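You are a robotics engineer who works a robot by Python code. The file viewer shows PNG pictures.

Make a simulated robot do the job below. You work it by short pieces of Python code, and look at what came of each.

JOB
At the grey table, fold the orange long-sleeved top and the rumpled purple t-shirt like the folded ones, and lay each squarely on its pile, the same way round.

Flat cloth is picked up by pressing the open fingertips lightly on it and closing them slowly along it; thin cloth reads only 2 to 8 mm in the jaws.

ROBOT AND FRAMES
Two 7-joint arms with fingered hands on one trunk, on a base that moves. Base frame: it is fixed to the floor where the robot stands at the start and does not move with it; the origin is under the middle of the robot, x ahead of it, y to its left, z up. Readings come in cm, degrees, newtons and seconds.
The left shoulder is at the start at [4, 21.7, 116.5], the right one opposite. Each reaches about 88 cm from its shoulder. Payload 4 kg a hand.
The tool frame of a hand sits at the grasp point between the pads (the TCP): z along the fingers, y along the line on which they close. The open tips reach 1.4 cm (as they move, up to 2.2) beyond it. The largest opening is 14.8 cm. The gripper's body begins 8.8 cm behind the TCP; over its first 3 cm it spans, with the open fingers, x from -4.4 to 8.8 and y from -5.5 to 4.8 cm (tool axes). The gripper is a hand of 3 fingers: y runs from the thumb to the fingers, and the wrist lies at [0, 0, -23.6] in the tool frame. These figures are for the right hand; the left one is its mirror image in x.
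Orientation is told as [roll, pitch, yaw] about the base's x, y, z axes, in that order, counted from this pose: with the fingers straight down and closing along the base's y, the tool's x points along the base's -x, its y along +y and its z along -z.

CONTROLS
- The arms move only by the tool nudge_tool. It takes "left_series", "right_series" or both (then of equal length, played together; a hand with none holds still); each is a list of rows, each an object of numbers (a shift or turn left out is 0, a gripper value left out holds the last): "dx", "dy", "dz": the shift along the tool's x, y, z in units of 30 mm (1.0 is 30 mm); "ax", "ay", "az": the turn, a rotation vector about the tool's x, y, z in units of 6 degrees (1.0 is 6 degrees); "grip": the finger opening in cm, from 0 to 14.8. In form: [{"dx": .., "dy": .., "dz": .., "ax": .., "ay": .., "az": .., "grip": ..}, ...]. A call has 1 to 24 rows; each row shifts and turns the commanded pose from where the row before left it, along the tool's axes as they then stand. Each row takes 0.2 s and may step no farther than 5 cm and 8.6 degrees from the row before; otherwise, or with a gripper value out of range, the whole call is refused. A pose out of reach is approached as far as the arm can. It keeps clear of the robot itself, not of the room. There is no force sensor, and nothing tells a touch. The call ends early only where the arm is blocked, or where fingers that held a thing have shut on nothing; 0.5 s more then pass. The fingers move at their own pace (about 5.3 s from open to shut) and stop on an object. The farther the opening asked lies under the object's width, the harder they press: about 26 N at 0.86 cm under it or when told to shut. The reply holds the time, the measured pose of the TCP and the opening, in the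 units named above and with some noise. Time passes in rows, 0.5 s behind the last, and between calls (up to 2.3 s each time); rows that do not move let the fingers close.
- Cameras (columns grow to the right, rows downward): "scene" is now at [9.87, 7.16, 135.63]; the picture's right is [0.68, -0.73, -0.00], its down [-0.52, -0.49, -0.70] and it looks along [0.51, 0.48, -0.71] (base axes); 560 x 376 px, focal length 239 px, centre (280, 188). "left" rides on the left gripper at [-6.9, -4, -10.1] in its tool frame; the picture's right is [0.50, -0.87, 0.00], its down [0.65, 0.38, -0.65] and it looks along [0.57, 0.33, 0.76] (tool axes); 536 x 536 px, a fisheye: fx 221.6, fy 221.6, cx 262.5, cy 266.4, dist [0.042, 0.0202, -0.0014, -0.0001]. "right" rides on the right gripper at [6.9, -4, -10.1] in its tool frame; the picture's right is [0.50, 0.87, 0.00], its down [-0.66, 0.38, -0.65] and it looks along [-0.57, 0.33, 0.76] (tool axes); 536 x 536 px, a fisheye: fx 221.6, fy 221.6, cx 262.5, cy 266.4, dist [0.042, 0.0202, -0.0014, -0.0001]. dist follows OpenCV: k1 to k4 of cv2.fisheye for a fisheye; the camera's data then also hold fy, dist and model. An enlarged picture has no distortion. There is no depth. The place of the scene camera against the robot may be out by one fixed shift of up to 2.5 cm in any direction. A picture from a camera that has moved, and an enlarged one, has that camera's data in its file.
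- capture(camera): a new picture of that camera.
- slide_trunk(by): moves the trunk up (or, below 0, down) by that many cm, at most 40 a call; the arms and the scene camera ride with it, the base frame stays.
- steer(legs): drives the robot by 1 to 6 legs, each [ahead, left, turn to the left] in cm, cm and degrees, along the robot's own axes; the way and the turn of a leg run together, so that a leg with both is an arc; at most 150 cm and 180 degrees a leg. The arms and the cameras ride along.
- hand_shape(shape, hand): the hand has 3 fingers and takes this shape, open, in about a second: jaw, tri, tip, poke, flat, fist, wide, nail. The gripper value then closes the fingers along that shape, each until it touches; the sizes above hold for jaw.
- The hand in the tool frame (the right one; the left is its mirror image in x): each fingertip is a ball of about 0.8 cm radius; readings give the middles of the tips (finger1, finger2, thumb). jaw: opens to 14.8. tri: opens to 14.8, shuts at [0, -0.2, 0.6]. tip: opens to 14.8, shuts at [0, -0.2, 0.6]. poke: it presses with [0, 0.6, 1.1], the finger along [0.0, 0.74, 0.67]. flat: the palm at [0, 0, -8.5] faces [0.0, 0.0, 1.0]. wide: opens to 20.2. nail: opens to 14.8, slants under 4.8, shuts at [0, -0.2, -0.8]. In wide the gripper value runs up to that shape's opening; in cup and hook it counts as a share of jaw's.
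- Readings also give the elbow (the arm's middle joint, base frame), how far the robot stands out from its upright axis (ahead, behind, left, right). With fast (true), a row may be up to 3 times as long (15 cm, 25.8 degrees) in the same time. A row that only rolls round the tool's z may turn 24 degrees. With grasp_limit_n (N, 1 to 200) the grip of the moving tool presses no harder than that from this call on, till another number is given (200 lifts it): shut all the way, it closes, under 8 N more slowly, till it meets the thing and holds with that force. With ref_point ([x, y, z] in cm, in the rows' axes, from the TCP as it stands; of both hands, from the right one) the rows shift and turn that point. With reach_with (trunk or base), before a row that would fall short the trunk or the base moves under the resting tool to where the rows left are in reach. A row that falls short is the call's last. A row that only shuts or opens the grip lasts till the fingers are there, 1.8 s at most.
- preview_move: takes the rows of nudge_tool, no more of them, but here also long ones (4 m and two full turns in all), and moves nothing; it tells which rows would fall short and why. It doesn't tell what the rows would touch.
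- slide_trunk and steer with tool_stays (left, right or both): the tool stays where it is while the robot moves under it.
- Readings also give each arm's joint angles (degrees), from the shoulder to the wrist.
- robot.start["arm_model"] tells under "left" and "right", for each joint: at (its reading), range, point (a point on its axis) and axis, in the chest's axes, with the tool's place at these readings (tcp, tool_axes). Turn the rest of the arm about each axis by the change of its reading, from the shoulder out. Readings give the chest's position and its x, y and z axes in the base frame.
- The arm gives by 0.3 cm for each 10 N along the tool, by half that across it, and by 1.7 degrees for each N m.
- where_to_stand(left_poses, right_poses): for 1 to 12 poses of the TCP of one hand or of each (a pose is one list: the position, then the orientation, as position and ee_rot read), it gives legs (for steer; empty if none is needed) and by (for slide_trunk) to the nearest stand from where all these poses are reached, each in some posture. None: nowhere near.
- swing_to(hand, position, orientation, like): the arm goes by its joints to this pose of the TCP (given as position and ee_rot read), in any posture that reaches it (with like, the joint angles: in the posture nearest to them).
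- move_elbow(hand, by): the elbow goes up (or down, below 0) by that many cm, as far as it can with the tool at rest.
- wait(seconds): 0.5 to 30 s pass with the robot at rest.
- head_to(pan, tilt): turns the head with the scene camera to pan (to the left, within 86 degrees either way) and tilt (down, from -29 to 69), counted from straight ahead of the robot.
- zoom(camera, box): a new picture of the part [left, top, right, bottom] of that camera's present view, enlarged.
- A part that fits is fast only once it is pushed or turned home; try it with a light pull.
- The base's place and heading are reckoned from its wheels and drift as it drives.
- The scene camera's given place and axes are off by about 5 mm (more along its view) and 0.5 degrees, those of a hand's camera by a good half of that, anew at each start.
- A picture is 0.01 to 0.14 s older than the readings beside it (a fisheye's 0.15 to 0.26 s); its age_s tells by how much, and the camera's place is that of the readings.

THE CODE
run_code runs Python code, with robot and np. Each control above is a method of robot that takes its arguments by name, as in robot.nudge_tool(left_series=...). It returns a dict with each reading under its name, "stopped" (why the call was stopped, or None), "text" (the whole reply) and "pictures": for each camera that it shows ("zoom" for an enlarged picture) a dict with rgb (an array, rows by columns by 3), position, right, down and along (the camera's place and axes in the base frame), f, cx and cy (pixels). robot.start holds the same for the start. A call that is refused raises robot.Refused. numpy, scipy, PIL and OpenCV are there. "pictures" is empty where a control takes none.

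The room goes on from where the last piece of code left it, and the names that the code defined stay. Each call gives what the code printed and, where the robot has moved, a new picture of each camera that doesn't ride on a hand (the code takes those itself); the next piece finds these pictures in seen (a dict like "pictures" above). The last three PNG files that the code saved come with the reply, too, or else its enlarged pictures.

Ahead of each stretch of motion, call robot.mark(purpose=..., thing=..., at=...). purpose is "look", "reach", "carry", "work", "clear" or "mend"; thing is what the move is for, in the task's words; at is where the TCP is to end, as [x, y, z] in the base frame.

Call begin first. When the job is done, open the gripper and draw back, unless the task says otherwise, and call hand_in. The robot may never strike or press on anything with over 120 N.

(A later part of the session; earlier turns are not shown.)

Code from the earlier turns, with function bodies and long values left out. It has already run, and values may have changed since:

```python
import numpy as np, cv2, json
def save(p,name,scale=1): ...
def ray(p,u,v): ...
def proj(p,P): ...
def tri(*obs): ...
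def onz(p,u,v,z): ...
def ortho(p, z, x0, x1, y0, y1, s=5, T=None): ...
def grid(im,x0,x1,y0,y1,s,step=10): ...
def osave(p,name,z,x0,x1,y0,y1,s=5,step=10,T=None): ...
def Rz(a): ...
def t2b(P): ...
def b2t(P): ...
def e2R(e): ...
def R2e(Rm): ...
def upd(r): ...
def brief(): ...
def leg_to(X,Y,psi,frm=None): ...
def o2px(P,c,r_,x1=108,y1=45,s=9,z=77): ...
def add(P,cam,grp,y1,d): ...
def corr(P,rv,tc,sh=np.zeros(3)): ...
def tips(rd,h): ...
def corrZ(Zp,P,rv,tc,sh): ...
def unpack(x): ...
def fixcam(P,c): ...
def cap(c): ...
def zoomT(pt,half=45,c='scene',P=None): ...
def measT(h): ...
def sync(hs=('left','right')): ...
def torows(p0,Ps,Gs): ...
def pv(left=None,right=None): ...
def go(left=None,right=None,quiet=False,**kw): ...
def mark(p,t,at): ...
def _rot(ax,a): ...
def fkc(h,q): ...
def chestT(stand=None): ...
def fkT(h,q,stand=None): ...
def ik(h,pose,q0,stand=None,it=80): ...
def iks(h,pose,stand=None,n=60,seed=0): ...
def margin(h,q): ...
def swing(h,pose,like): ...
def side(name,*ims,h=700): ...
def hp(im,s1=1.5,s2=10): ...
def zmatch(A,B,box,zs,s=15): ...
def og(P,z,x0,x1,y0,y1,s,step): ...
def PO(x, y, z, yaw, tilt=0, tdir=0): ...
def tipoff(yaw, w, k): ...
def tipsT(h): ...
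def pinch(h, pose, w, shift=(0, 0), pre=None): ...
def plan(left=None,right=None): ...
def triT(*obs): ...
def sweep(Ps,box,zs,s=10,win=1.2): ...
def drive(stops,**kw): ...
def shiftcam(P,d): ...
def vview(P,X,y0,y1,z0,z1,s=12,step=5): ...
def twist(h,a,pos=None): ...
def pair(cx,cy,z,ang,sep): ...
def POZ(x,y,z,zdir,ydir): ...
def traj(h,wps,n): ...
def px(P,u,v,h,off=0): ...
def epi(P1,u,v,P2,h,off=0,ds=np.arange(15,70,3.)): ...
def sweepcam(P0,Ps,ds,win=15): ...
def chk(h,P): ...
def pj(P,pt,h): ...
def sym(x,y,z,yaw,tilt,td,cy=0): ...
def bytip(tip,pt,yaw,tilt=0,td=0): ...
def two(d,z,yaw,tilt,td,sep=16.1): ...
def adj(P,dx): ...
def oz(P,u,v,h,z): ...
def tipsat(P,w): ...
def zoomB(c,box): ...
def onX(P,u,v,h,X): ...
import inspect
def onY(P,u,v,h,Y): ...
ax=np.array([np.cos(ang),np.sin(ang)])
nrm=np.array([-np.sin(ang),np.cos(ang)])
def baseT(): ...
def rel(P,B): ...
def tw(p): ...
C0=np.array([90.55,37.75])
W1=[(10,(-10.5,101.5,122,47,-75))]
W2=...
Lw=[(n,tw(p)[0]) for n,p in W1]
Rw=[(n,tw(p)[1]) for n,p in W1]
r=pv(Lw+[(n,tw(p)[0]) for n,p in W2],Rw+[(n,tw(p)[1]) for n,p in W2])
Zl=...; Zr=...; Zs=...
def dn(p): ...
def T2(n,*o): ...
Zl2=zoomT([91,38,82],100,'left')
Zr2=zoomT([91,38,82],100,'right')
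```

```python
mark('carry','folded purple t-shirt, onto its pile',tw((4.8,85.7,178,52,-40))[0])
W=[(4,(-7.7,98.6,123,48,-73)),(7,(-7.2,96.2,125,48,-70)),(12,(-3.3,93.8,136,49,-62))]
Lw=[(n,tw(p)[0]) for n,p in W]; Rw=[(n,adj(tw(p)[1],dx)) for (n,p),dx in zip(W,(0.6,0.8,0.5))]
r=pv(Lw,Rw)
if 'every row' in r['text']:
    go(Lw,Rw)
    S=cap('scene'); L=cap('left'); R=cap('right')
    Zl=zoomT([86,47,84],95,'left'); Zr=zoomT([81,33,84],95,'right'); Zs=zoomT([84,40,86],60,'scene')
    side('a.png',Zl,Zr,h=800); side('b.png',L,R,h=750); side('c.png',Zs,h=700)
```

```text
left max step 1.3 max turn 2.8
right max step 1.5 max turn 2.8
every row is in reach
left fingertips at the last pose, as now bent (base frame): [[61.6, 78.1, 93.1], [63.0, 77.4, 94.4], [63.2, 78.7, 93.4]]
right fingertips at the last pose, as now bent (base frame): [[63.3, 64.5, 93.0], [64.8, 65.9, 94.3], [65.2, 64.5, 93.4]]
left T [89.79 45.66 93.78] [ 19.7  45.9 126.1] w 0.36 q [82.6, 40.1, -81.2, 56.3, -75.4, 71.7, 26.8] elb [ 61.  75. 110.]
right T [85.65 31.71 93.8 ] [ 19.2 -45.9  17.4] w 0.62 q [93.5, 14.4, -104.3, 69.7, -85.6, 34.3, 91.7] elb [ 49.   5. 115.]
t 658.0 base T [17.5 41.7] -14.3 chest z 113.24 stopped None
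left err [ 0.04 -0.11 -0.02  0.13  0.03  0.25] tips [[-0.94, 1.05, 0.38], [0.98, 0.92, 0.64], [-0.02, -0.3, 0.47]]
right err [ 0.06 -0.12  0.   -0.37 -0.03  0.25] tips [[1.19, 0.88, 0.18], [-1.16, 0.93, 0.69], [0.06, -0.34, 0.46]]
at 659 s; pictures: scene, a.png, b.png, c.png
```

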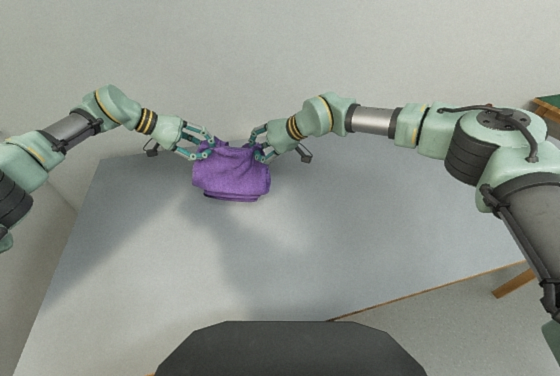

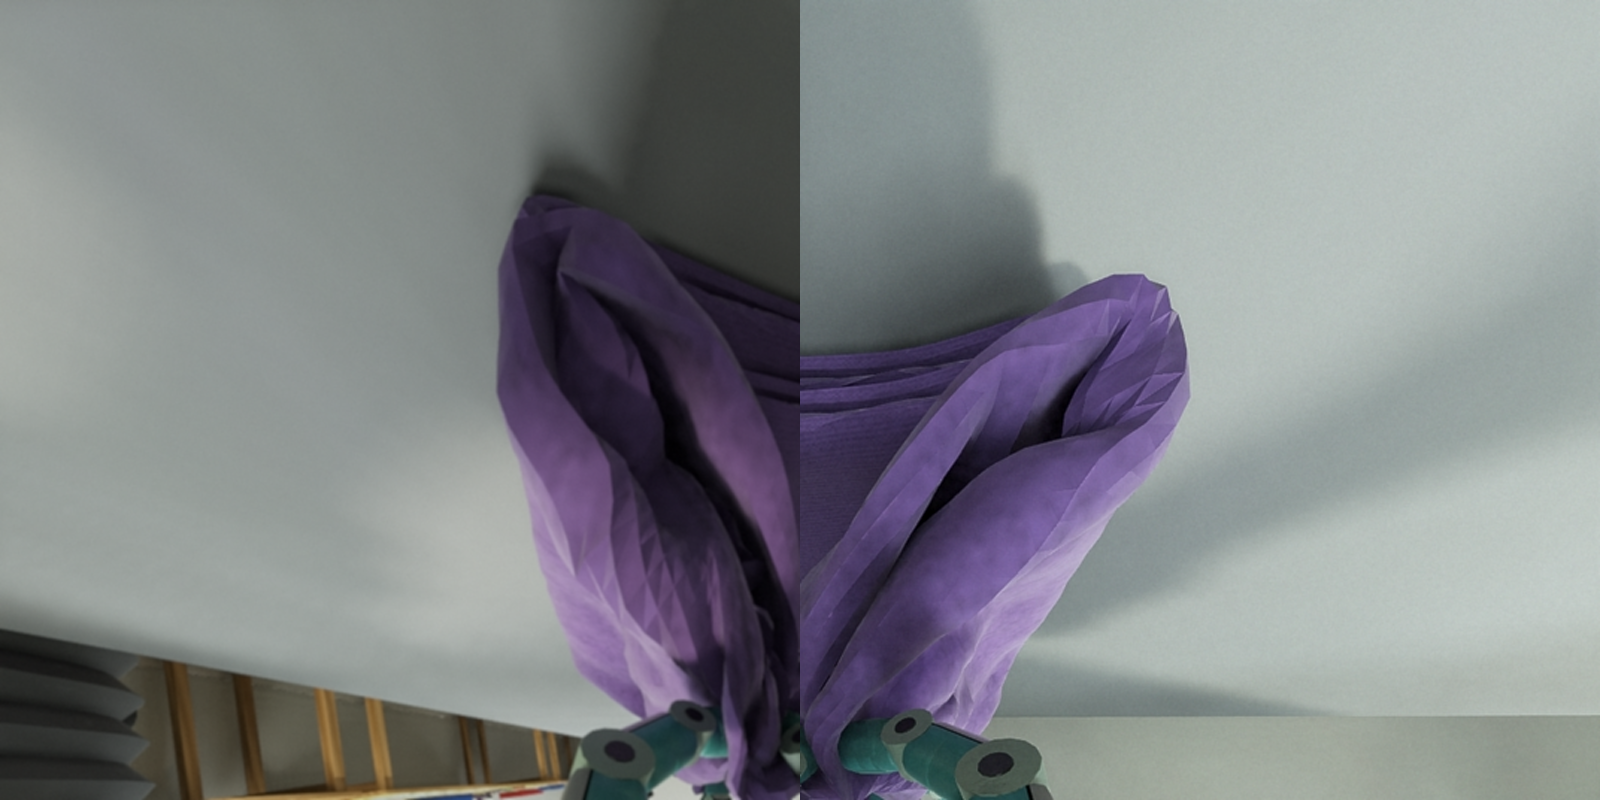

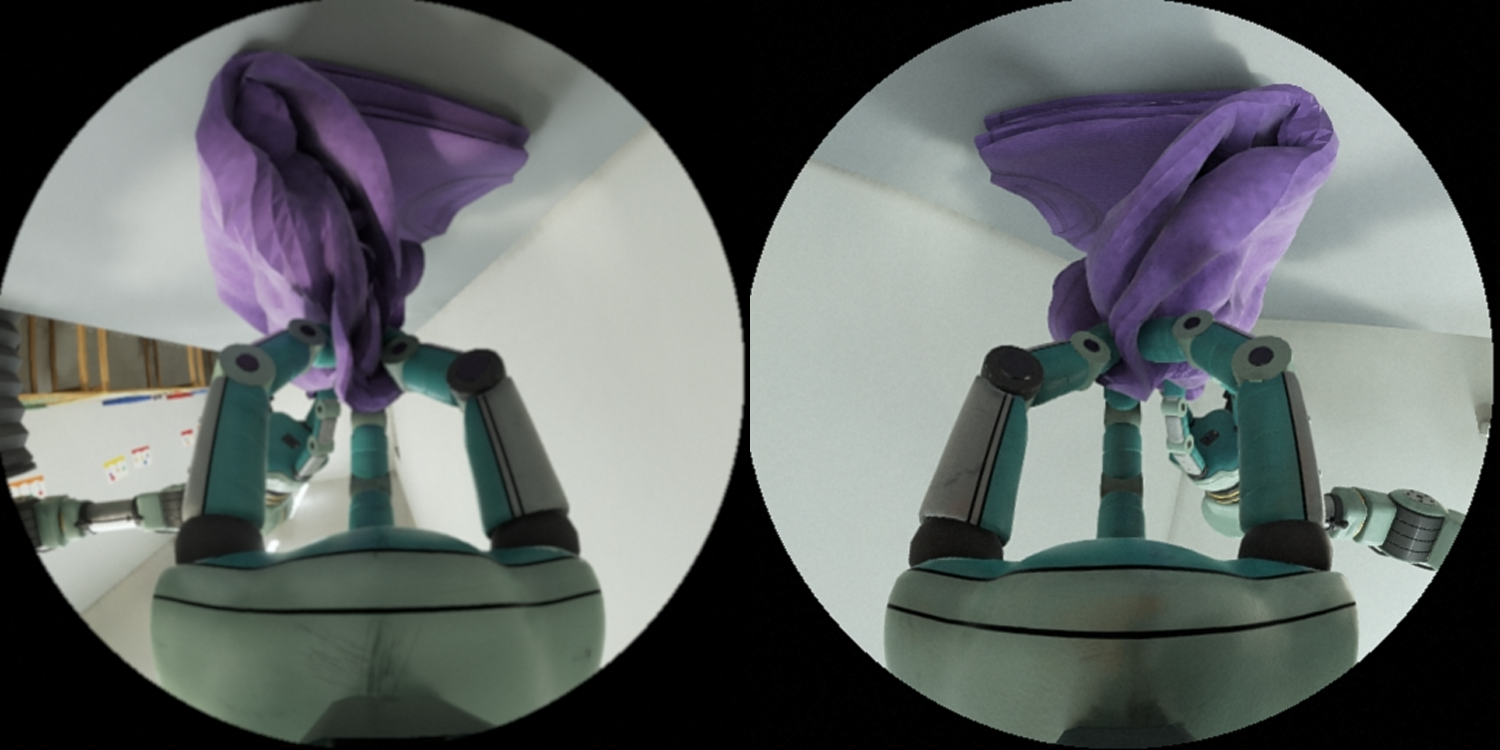

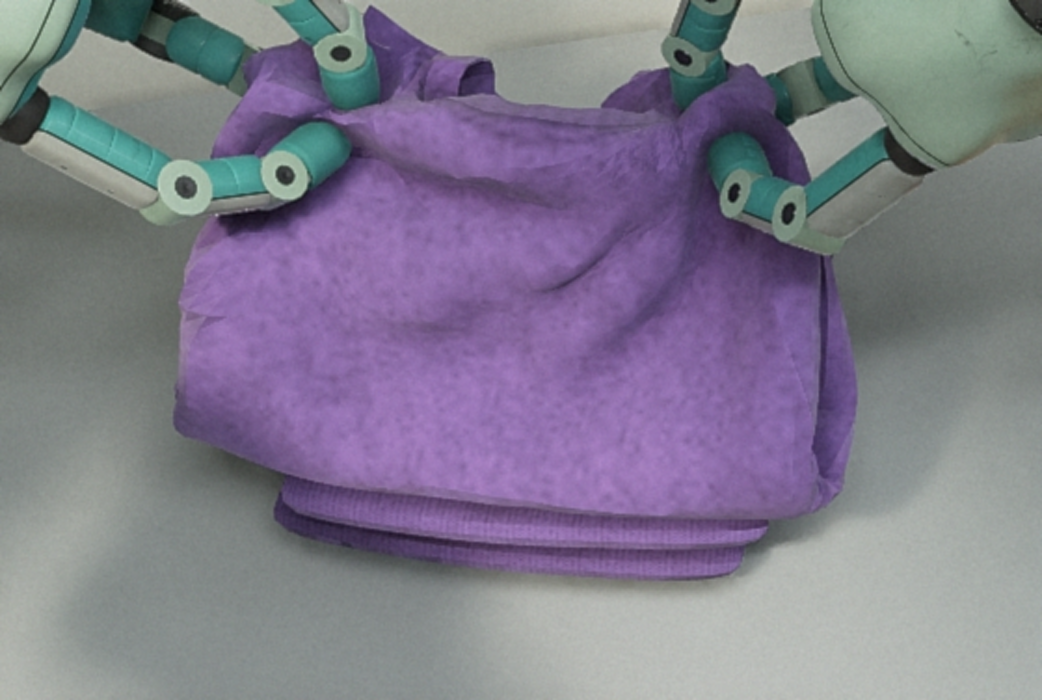

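```python
T2('bottom left',px(Zl,525,212,800),px(Zs,178,432,700))
T2('bottom right',px(Zr,1150,280,800,800),px(Zs,830,503,700))
print([dn(oz(Zs,550,508,700,z)) for z in (82.5,83.5,84.5)],[dn(oz(Zs,550,540,700,z)) for z in (80.7,81.2)])
```

```text
bottom left [86.3 52.  83.2] d,n,z [-8.6 12.2 83.2] [0.35, 0.35]
bottom right [77.7 31.1 82.9] d,n,z [-10.1 -10.4  82.9] [0.17, 0.17]
[array([-10.9,  -1.1,  82.5]), array([-11.7,  -1.3,  83.5]), array([-12.7,  -1.7,  84.5])] [array([-10.8,  -0.8,  80.7]), array([-11.1,  -0.9,  81.2])]
at 659 s; pictures: none, as the robot has not moved
```

```python
W=[(4,(-0.6,91.9,146,50,-55)),(8,(2.0,89.6,158,51,-48)),(13,(4.6,86.6,172,52,-41))]
Lw=[(n,tw(p)[0]) for n,p in W]; Rw=[(n,adj(tw(p)[1],dx)) for (n,p),dx in zip(W,(0.4,0.3,0.2))]
r=pv(Lw,Rw)
if 'every row' in r['text']:
    go(Lw,Rw)
    S=cap('scene'); L=cap('left'); R=cap('right')
    Zl=zoomT([95,42,84],110,'left'); Zr=zoomT([91,31,84],110,'right'); Zs=zoomT([90,38,84],55,'scene')
    side('a.png',Zl,Zr,h=800); side('b.png',L,R,h=750); side('c.png',Zs,h=700)
```

```text
left max step 1.1 max turn 3.3
right max step 1.1 max turn 3.3
every row is in reach
left fingertips at the last pose, as now bent (base frame): [[69.9, 78.4, 86.2], [71.6, 78.7, 87.3], [71.0, 79.7, 86.2]]
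right fingertips at the last pose, as now bent (base frame): [[71.1, 66.0, 86.1], [73.1, 66.3, 87.3], [72.7, 65.1, 86.1]]
left T [97.28 43.16 86.6 ] [ 35.   41.6 167. ] w 0.37 q [74.9, 31.2, -79.2, 45.1, -75.6, 48.6, 58.8] elb [ 62.  69. 106.]
right T [92.79 29.26 86.63] [ 34.7 -41.4 -23.7] w 0.64 q [87.8, 3.7, -114.9, 52.1, -104.4, 21.6, 145.1] elb [ 51.  11. 111.]
t 663.6 base T [17.5 41.7] -14.3 chest z 113.37 stopped None
left err [ 0.03 -0.1   0.    0.12  0.23 -0.03] tips [[-0.94, 1.05, 0.38], [0.98, 0.92, 0.64], [-0.02, -0.3, 0.47]]
right err [ 0.01 -0.06  0.03 -0.18 -0.03  0.33] tips [[1.33, 0.78, 0.19], [-1.02, 0.91, 0.73], [0.06, -0.34, 0.46]]
at 664 s; pictures: scene, a.png, b.png, c.png
```

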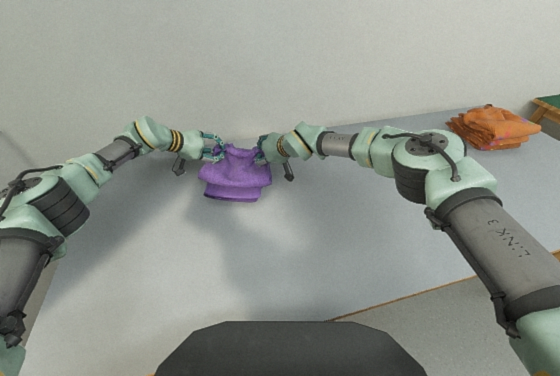

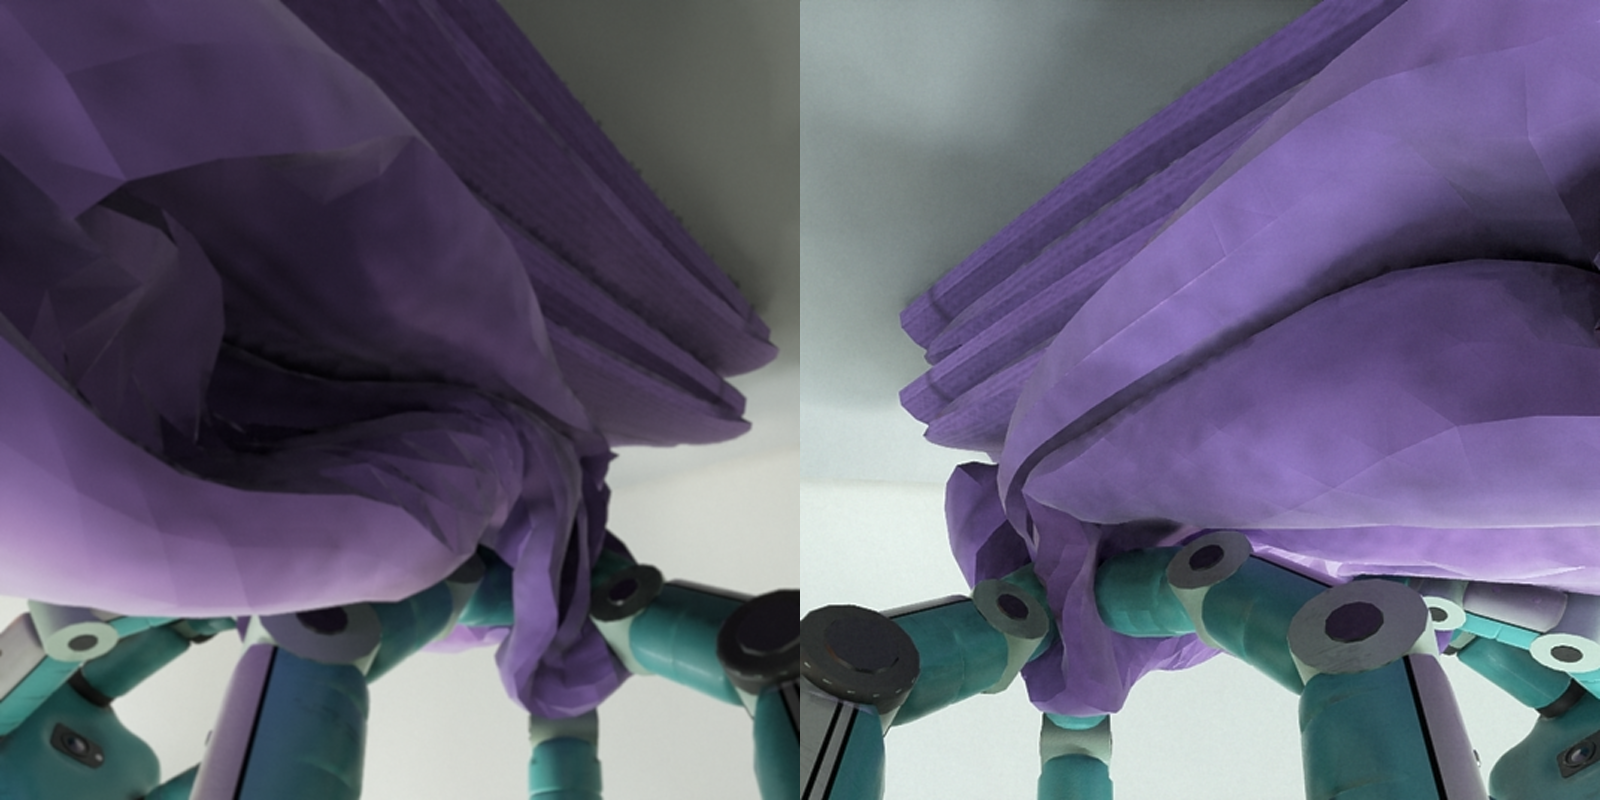

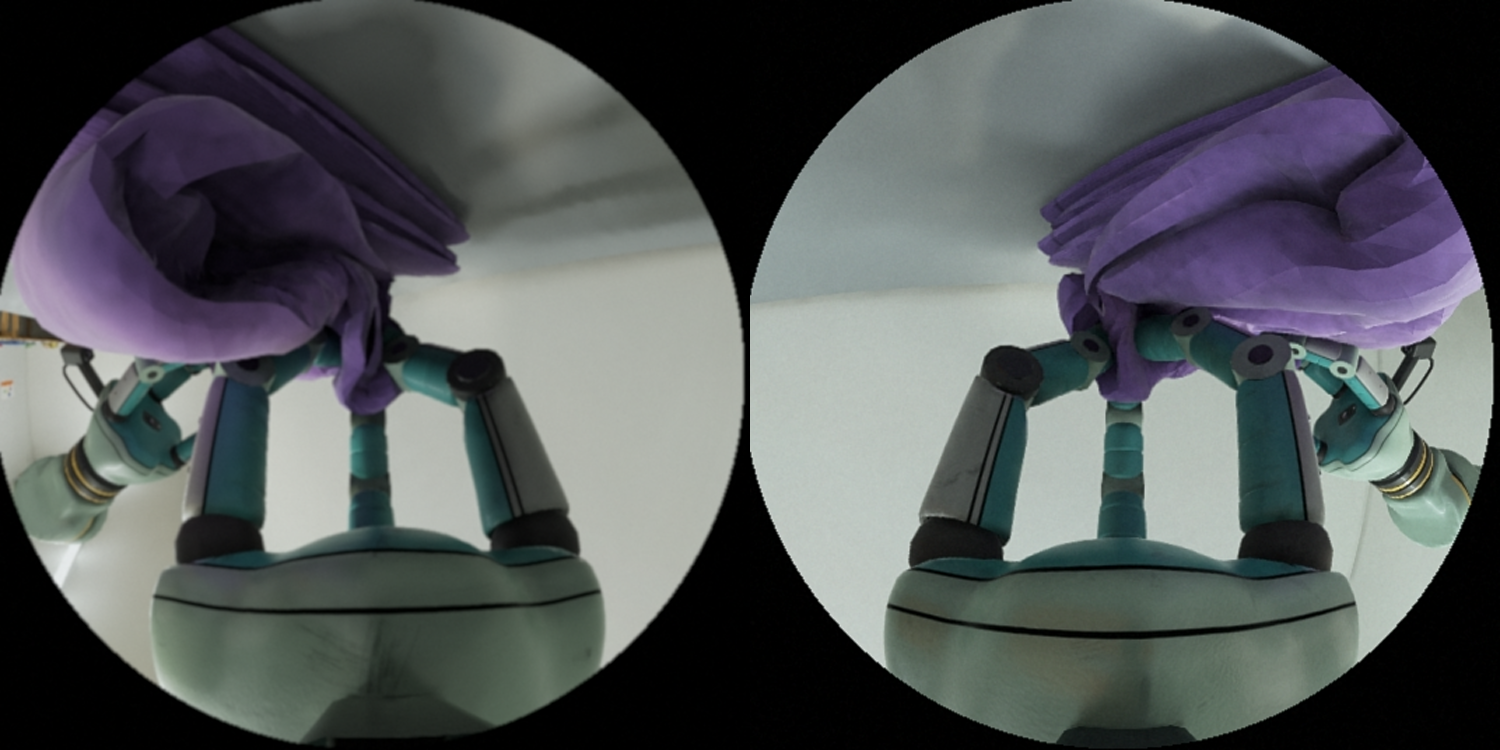

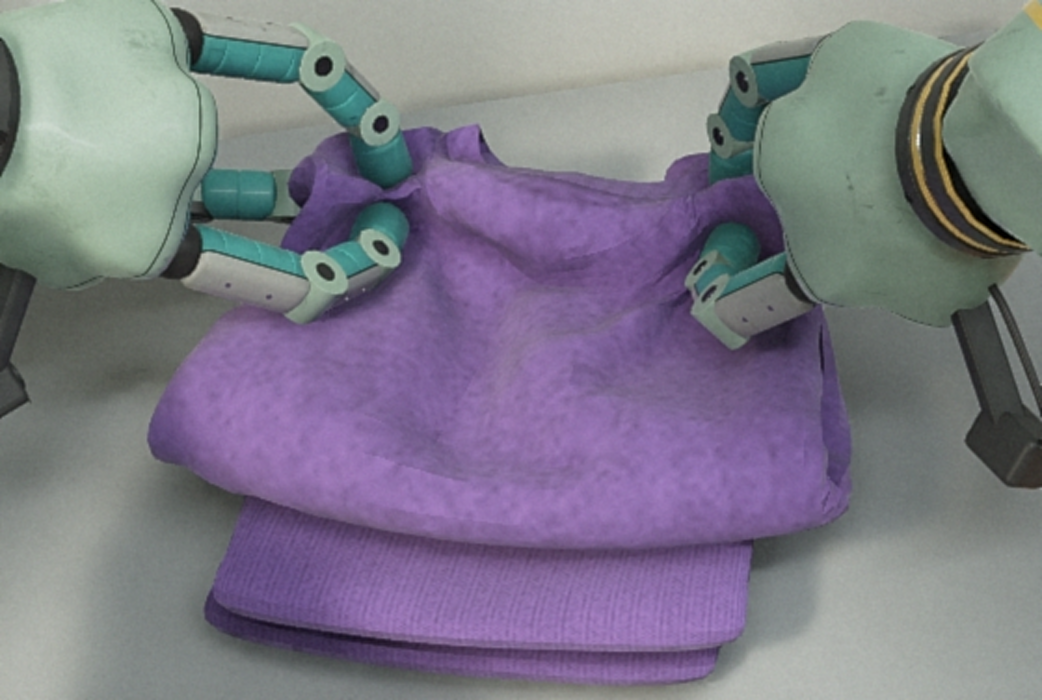

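```python
T2('bottom left',px(L,95,150,750),px(Zs,152,445,700))
T2('bottom left b',px(L,150,98,750),px(Zs,160,460,700))
T2('bottom right',px(R,1440-750,165,750),px(Zs,845,505,700))
print([dn(oz(Zs,550,546,700,z)) for z in (82.5,83.5,84.5)],[dn(oz(Zs,520,645,700,z)) for z in (80.7,81.2)])
print(dn(b2t(L['position'])),dn(b2t(R['position'])),dn(b2t(Zs['position'])))
def ogp(P,z,d0,d1,n0,n1,s=24,step=2):
    f=lambda p: t2b(np.concatenate([C0+np.asarray(p)[...,0:1]*ax+np.asarray(p)[...,1:2]*nrm,np.asarray(p)[...,2:3]],-1))
    return np.asarray(grid(ortho(P,z,d0,d1,n0,n1,s,f),d0,d1,n0,n1,s,step))
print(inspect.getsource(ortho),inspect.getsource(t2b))
```

```text
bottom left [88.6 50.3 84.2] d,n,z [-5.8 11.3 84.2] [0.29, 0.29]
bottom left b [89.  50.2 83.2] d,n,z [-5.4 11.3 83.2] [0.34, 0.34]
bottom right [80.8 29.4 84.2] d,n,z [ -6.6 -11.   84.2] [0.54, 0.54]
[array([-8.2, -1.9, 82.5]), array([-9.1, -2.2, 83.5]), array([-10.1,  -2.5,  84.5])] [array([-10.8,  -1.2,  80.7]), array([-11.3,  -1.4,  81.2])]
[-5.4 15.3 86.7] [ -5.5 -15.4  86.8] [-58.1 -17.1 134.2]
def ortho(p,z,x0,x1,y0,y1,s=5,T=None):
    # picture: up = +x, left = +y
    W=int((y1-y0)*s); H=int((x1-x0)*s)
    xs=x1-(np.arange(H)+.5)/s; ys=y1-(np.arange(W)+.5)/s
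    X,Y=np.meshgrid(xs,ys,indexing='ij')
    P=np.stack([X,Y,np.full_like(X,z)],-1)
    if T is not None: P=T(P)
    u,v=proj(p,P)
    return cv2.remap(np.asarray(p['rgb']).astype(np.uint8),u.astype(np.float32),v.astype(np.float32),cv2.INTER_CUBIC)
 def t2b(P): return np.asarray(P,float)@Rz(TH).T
at 664 s; pictures: none, as the robot has not moved
```

```python
W=[(4,(3.2,86.0,168,52,-42)),(8,(2.0,85.3,165,52,-43))]
Lw=[(n,tw(p)[0]) for n,p in W]; Rw=[(n,adj(tw(p)[1],dx)) for (n,p),dx in zip(W,(0.2,0.2))]
r=pv(Lw,Rw)
if 'every row' in r['text']:
    go(Lw,Rw)
    S=cap('scene'); L=cap('left'); R=cap('right')
    Zl=zoomT([95,42,84],110,'left'); Zr=zoomT([91,31,84],110,'right'); Zs=zoomT([90,38,84],55,'scene')
    side('a.png',Zl,Zr,h=800); side('b.png',L,R,h=750); side('c.png',Zs,h=700)
```

```text
left max step 0.5 max turn 1.2
right max step 0.5 max turn 1.2
every row is in reach
left fingertips at the last pose, as now bent (base frame): [[67.3, 78.2, 84.7], [68.9, 78.3, 86.0], [68.4, 79.4, 84.9]]
right fingertips at the last pose, as now bent (base frame): [[68.5, 65.5, 84.5], [70.3, 66.1, 85.9], [70.2, 64.8, 84.8]]
left T [94.78 43.97 85.39] [ 31.2  44.  159.5] w 0.37 q [73.0, 35.9, -79.5, 53.8, -76.5, 46.7, 56.7] elb [ 61.  72. 105.]
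right T [90.29 30.07 85.39] [ 31.  -44.4 -16.4] w 0.64 q [85.7, 7.8, -110.2, 61.3, -122.7, 24.6, 151.3] elb [ 50.   8. 110.]
t 665.6 base T [17.5 41.7] -14.3 chest z 113.23 stopped None
left err [-0.   -0.12  0.09  0.2  -0.09  0.18] tips [[-0.94, 1.05, 0.38], [0.98, 0.92, 0.64], [-0.02, -0.3, 0.47]]
right err [-0.02 -0.07  0.09 -0.   -0.31 -0.08] tips [[1.33, 0.78, 0.19], [-1.02, 0.91, 0.73], [0.06, -0.34, 0.46]]
at 666 s; pictures: scene, a.png, b.png, c.png
```

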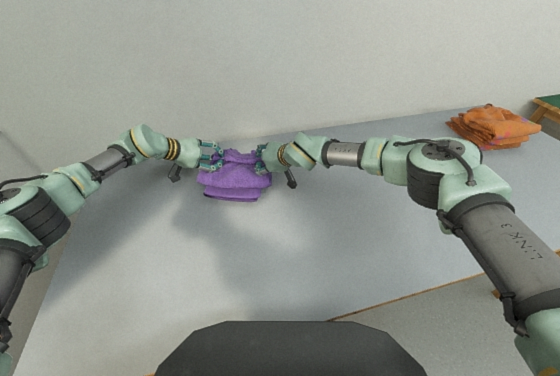

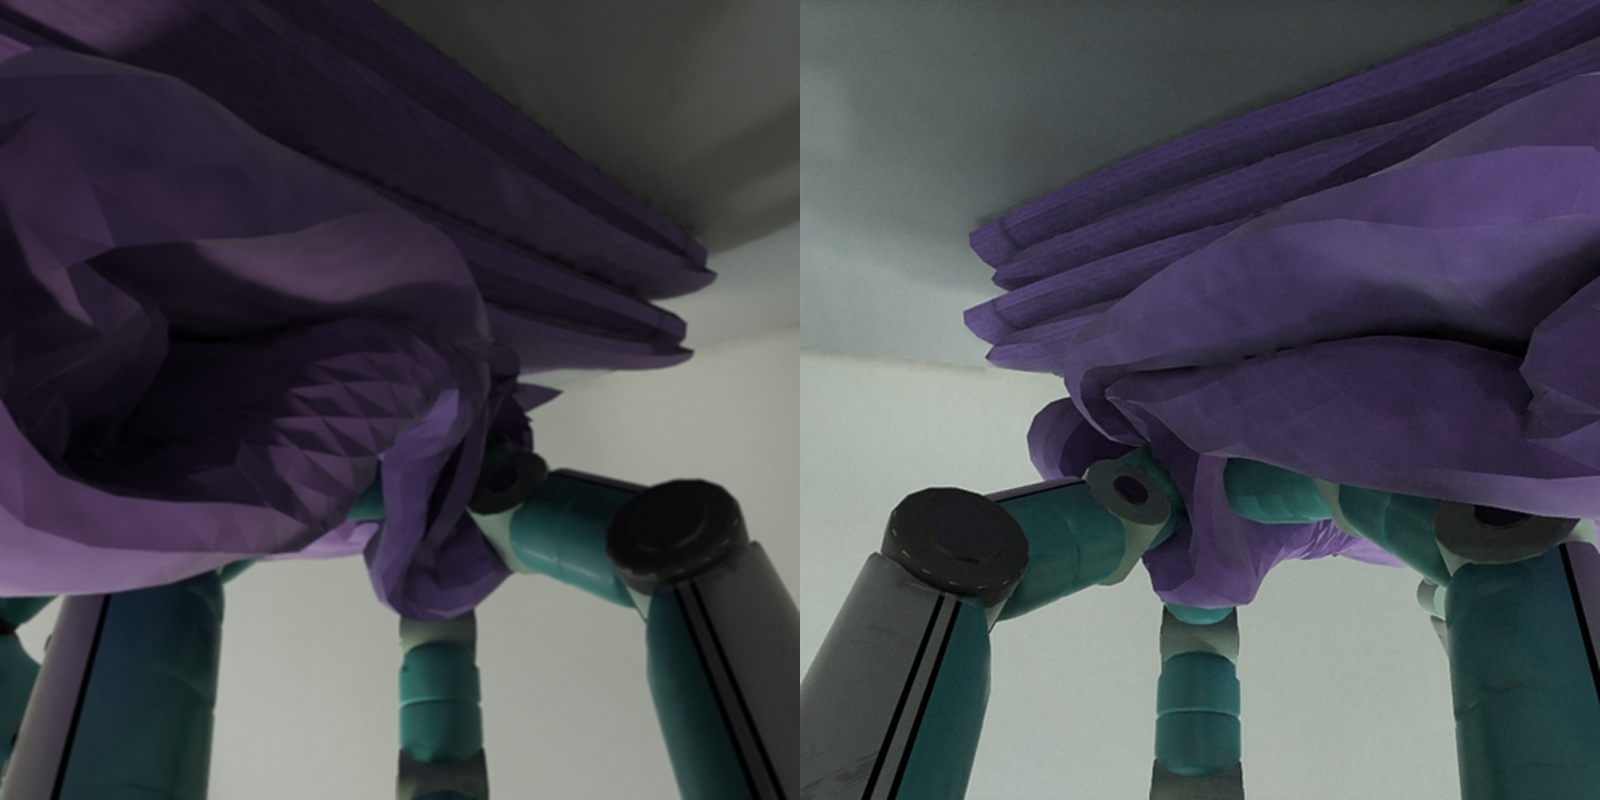

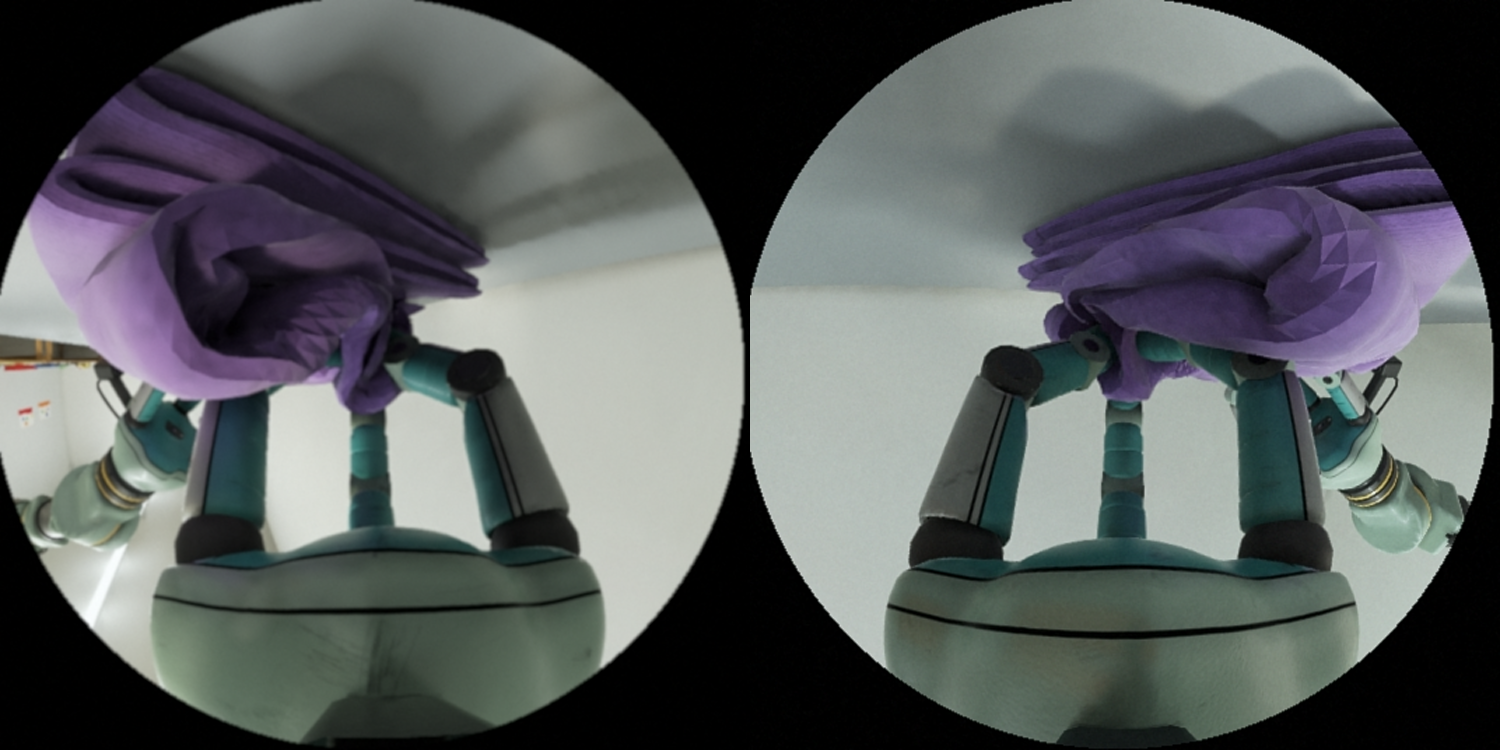

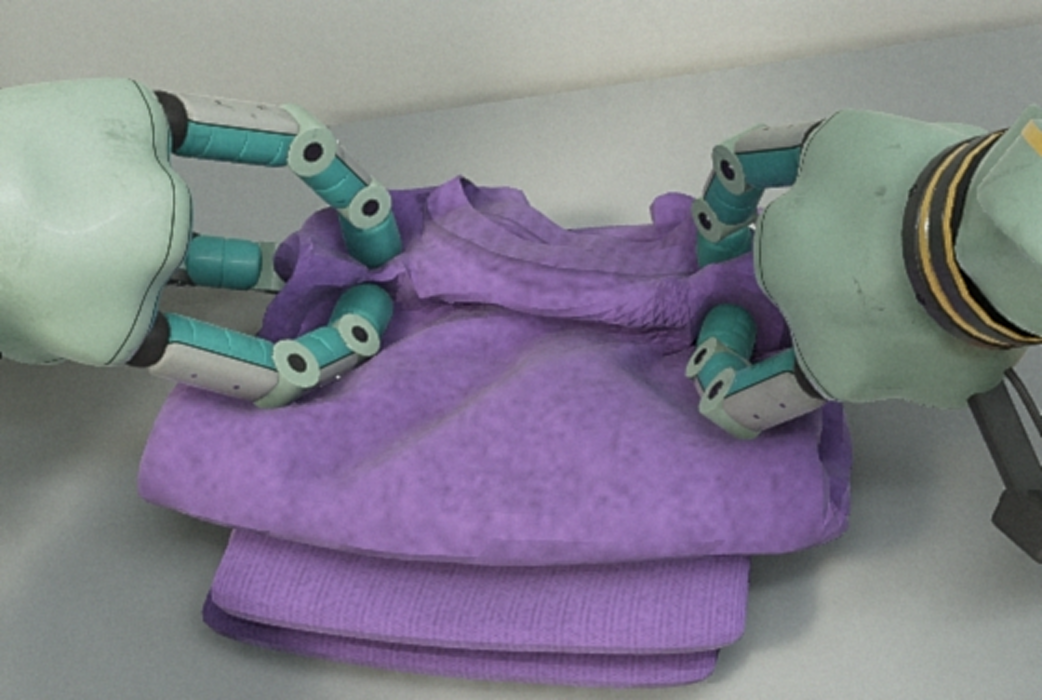

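```python
Zl=zoomT([98,39,84],45,'left'); Zr=zoomT([95,30,84],45,'right'); Zs2=zoomT([96,36,85],32,'scene')
side('a.png',Zl,Zr,h=750); side('b.png',Zs2,h=700)
T2('fold left',px(L,165,215,750),px(Zs,143,490,700))
T2('fold right',px(R,1345-750,225,750),px(Zs,845,525,700))
for z in (83,84,85,86):
    print(z,'collarL',dn(oz(Zs,460,178,700,z)),'collarR',dn(oz(Zs,660,198,700,z)),'mid',dn(oz(Zs,590,228,700,z)),'fold',dn(oz(Zs,520,565,700,z)))
```

```text
fold left [87.7 50.8 83.2] d,n,z [-6.8 11.5 83.2] [0.25, 0.25]
fold right [80.2 29.3 83.4] d,n,z [ -7.1 -11.3  83.4] [0.08, 0.08]
83 collarL [10.4  4.9 83. ] collarR [ 9.8 -2.8 83. ] mid [ 7.8 -0.5 83. ] fold [-9.4 -1.3 83. ]
84 collarL [ 9.1  4.5 84. ] collarR [ 8.5 -3.  84. ] mid [ 6.5 -0.8 84. ] fold [-10.4  -1.6  84. ]
85 collarL [ 7.7  4.1 85. ] collarR [ 7.2 -3.3 85. ] mid [ 5.3 -1.1 85. ] fold [-11.4  -1.8  85. ]
86 collarL [ 6.4  3.7 86. ] collarR [ 5.9 -3.6 86. ] mid [ 3.9 -1.5 86. ] fold [-12.3  -2.2  86. ]
at 666 s; pictures: a.png, b.png
```

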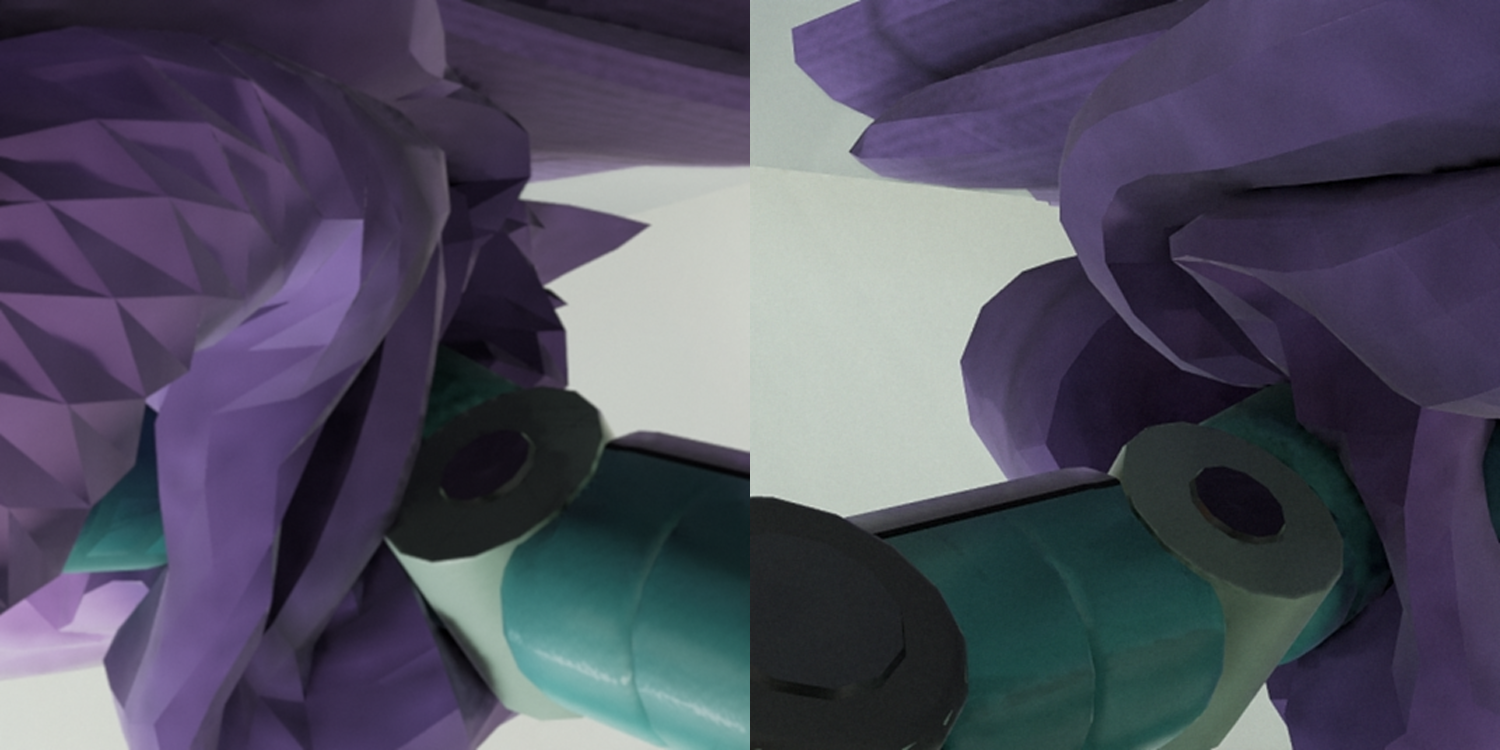

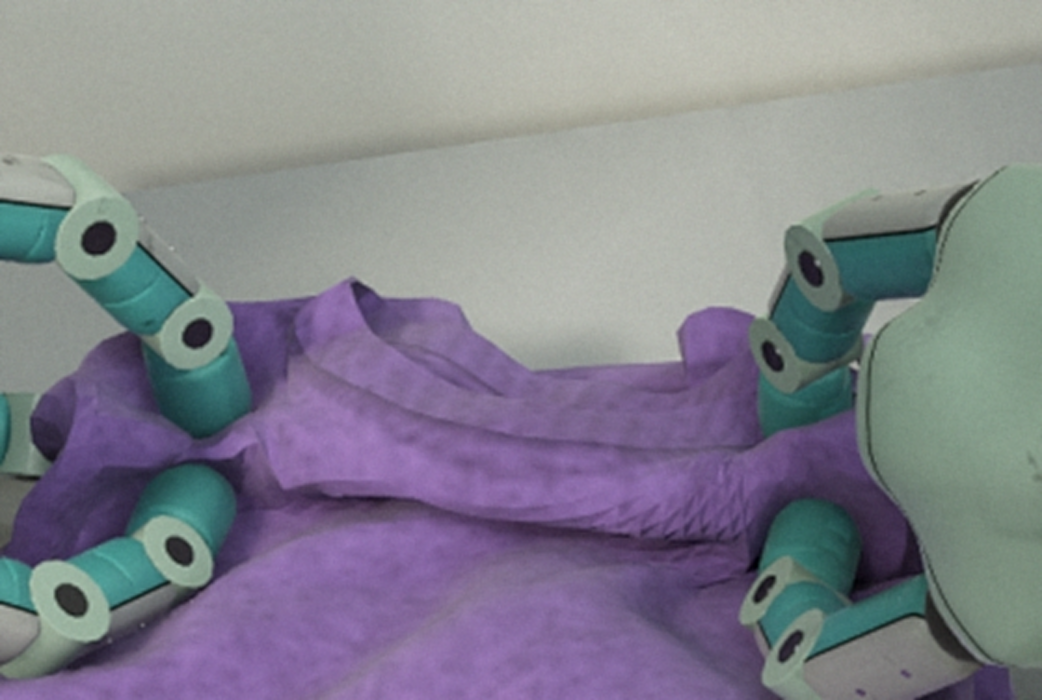

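```python
mark('clear','folded purple t-shirt',two(-3,90,170,45,-50,40)[0])
W3=[(4,(3.6,85.8,165,52,-42,14.8),0),(5,(3.6,85.8,165,52,-42,14.8),5.0),(14,(5.2,86.5,165,52,-39,15.6),5.0),(19,(4.8,86.9,165,51,-38,24),5.0),(26,(-3,91,168,46,-48,40),5.0)]
Lw=[(n,two(*p)[0],g) for n,p,g in W3]; Rw=[(n,two(*p)[1],g) for n,p,g in W3]
for n,p,g in W3[1:4]:
    a,b=two(*p); print([dn(t).tolist() for t in tipsat(a,g if n>5 else 0.5)])
r=pv(Lw,Rw)
if 'every row' in r['text']:
    go(Lw,Rw)
    S=cap('scene'); L=cap('left'); R=cap('right')
    Zl=zoomT([90.5,38,84],110,'left'); Zr=zoomT([90.5,38,84],110,'right'); Zs=zoomT([90,38,84],55,'scene')
    side('a.png',Zl,Zr,h=800); side('c.png',Zs,h=700)
```

```text
[[4.4, 6.6, 86.3], [3.1, 6.7, 85.0], [4.4, 7.9, 85.1]]
[[6.9, 6.0, 88.7], [2.9, 6.2, 84.6], [6.8, 10.3, 85.1]]
[[6.6, 10.2, 89.1], [2.6, 10.4, 85.0], [6.4, 14.6, 85.5]]
left max step 2.3 max turn 2.3
right max step 2.3 max turn 2.3
every row is in reach
left fingertips at the last pose, as now bent (base frame): [[60.9, 90.3, 90.6], [62.6, 90.4, 91.6], [62.1, 91.4, 90.5]]
right fingertips at the last pose, as now bent (base frame): [[64.6, 52.3, 90.4], [66.6, 52.9, 91.4], [66.2, 51.6, 90.4]]
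left T [94.   57.57 91.03] [ 31.5  35.5 160.1] w 5.17 q [81.2, 45.8, -82.0, 47.6, -75.6, 70.8, 44.3] elb [ 59.  78. 110.]
right T [81.35 19.63 91.04] [ 31.2 -35.7 -16.5] w 5.09 q [97.6, 29.0, -113.5, 86.7, -107.6, 30.3, 141.8] elb [ 44.  -3. 116.]
t 673.3 base T [17.5 41.7] -14.3 chest z 113.2 stopped None
left err [-0.05 -0.1   0.03  0.17 -0.09  0.31] tips [[-2.92, 1.66, 0.66], [2.89, 1.54, 0.54], [-0.08, -3.29, 0.57]]
right err [-0.01 -0.1   0.04 -0.13 -0.11  0.29] tips [[2.84, 1.7, 0.51], [-2.85, 1.64, 0.59], [-0.05, -3.29, 0.59]]
at 673 s; pictures: scene, a.png, c.png
```

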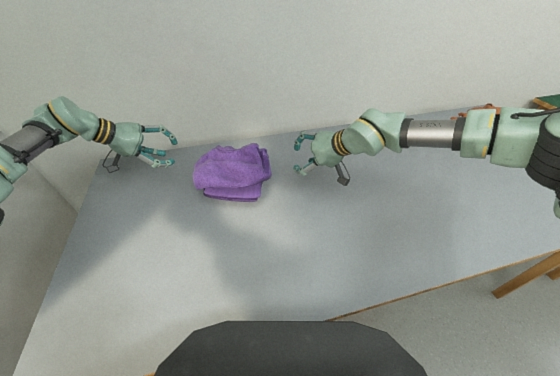

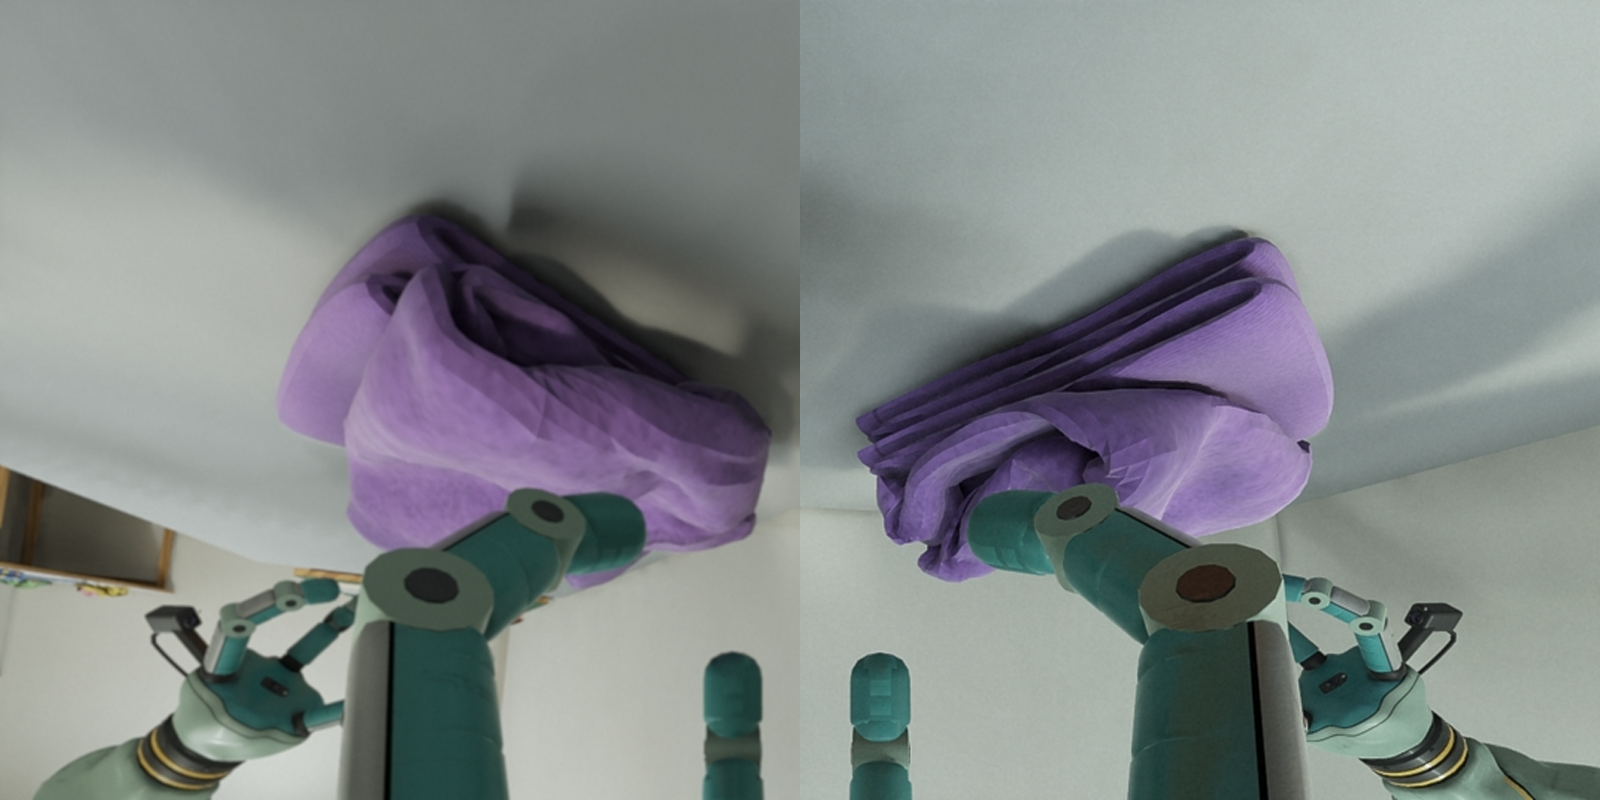

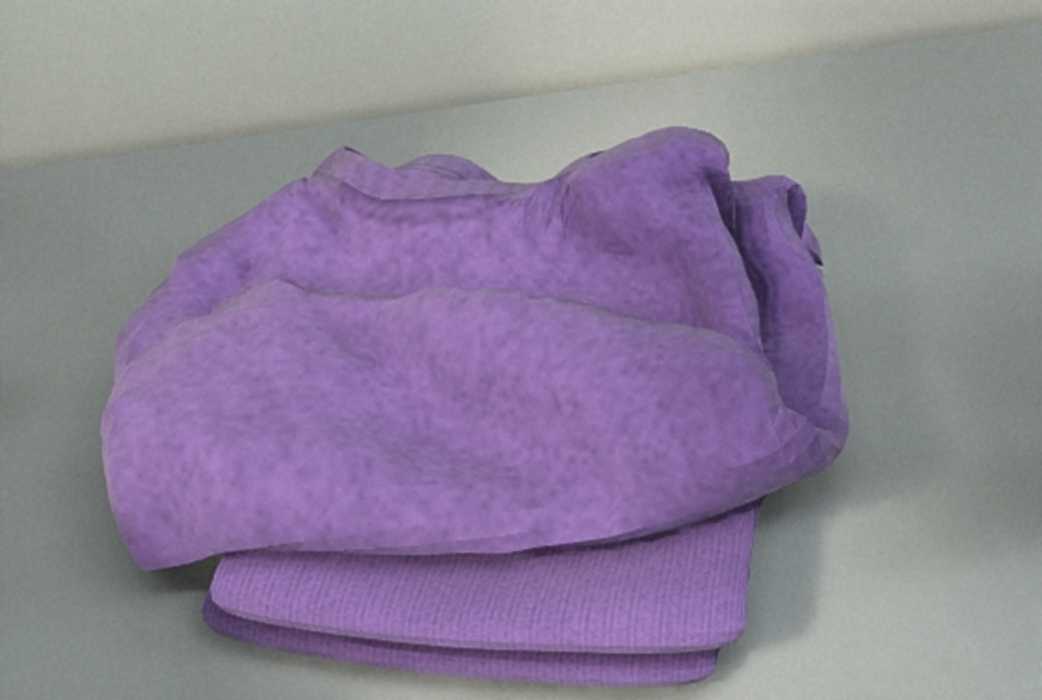

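```python
Zs=zoomT([90,38,84],55,'scene')
side('a.png',ogp(Zs,84,-16,18,-18,18),ogp(Zs,86,-16,18,-18,18),h=816)
Zl2=zoomT([92,40,84],75,'left'); Zr2=zoomT([90,33,84],75,'right')
side('b.png',Zl2,Zr2,h=800)
T2('fold left',px(Zl,440,268,800),px(Zs,148,568,700))
T2('fold right',px(Zr,1045,393,800,800),px(Zs,846,440,700))
T2('R shoulder top',px(Zr,950,580,800,800),px(Zs,700,128,700))
T2('R hem',px(Zr,900,542,800,800),px(Zs,790,178,700))
T2('L collar',px(Zl,752,520,800),px(Zs,345,148,700))
T2('hump',px(Zr,1215,533,800,800),px(Zs,275,282,700))
print(dn(b2t(L['position'])),dn(b2t(R['position'])))
```

```text
fold left [86.4 51.1 81.1] d,n,z [-8.2 11.3 81.1] [0.39, 0.39]
fold right [83.6 28.5 83.5] d,n,z [ -3.7 -11.   83.5] [0.14, 0.14]
R shoulder top [94.7 31.  88.6] d,n,z [ 6.1 -5.1 88.6] [0.2, 0.2]
R hem [94.4 27.9 86.4] d,n,z [ 6.8 -8.1 86.4] [0.01, 0.01]
L collar [102.8  43.1  84.4] d,n,z [ 9.9  9.  84.4] [0.05, 0.05]
hump [89.2 45.8 87.7] d,n,z [-3.8  7.2 87.7] [1.22, 1.22]
[-12.3  28.7  92.6] [-12.5 -28.9  92.6]
at 673 s; pictures: a.png, b.png
```

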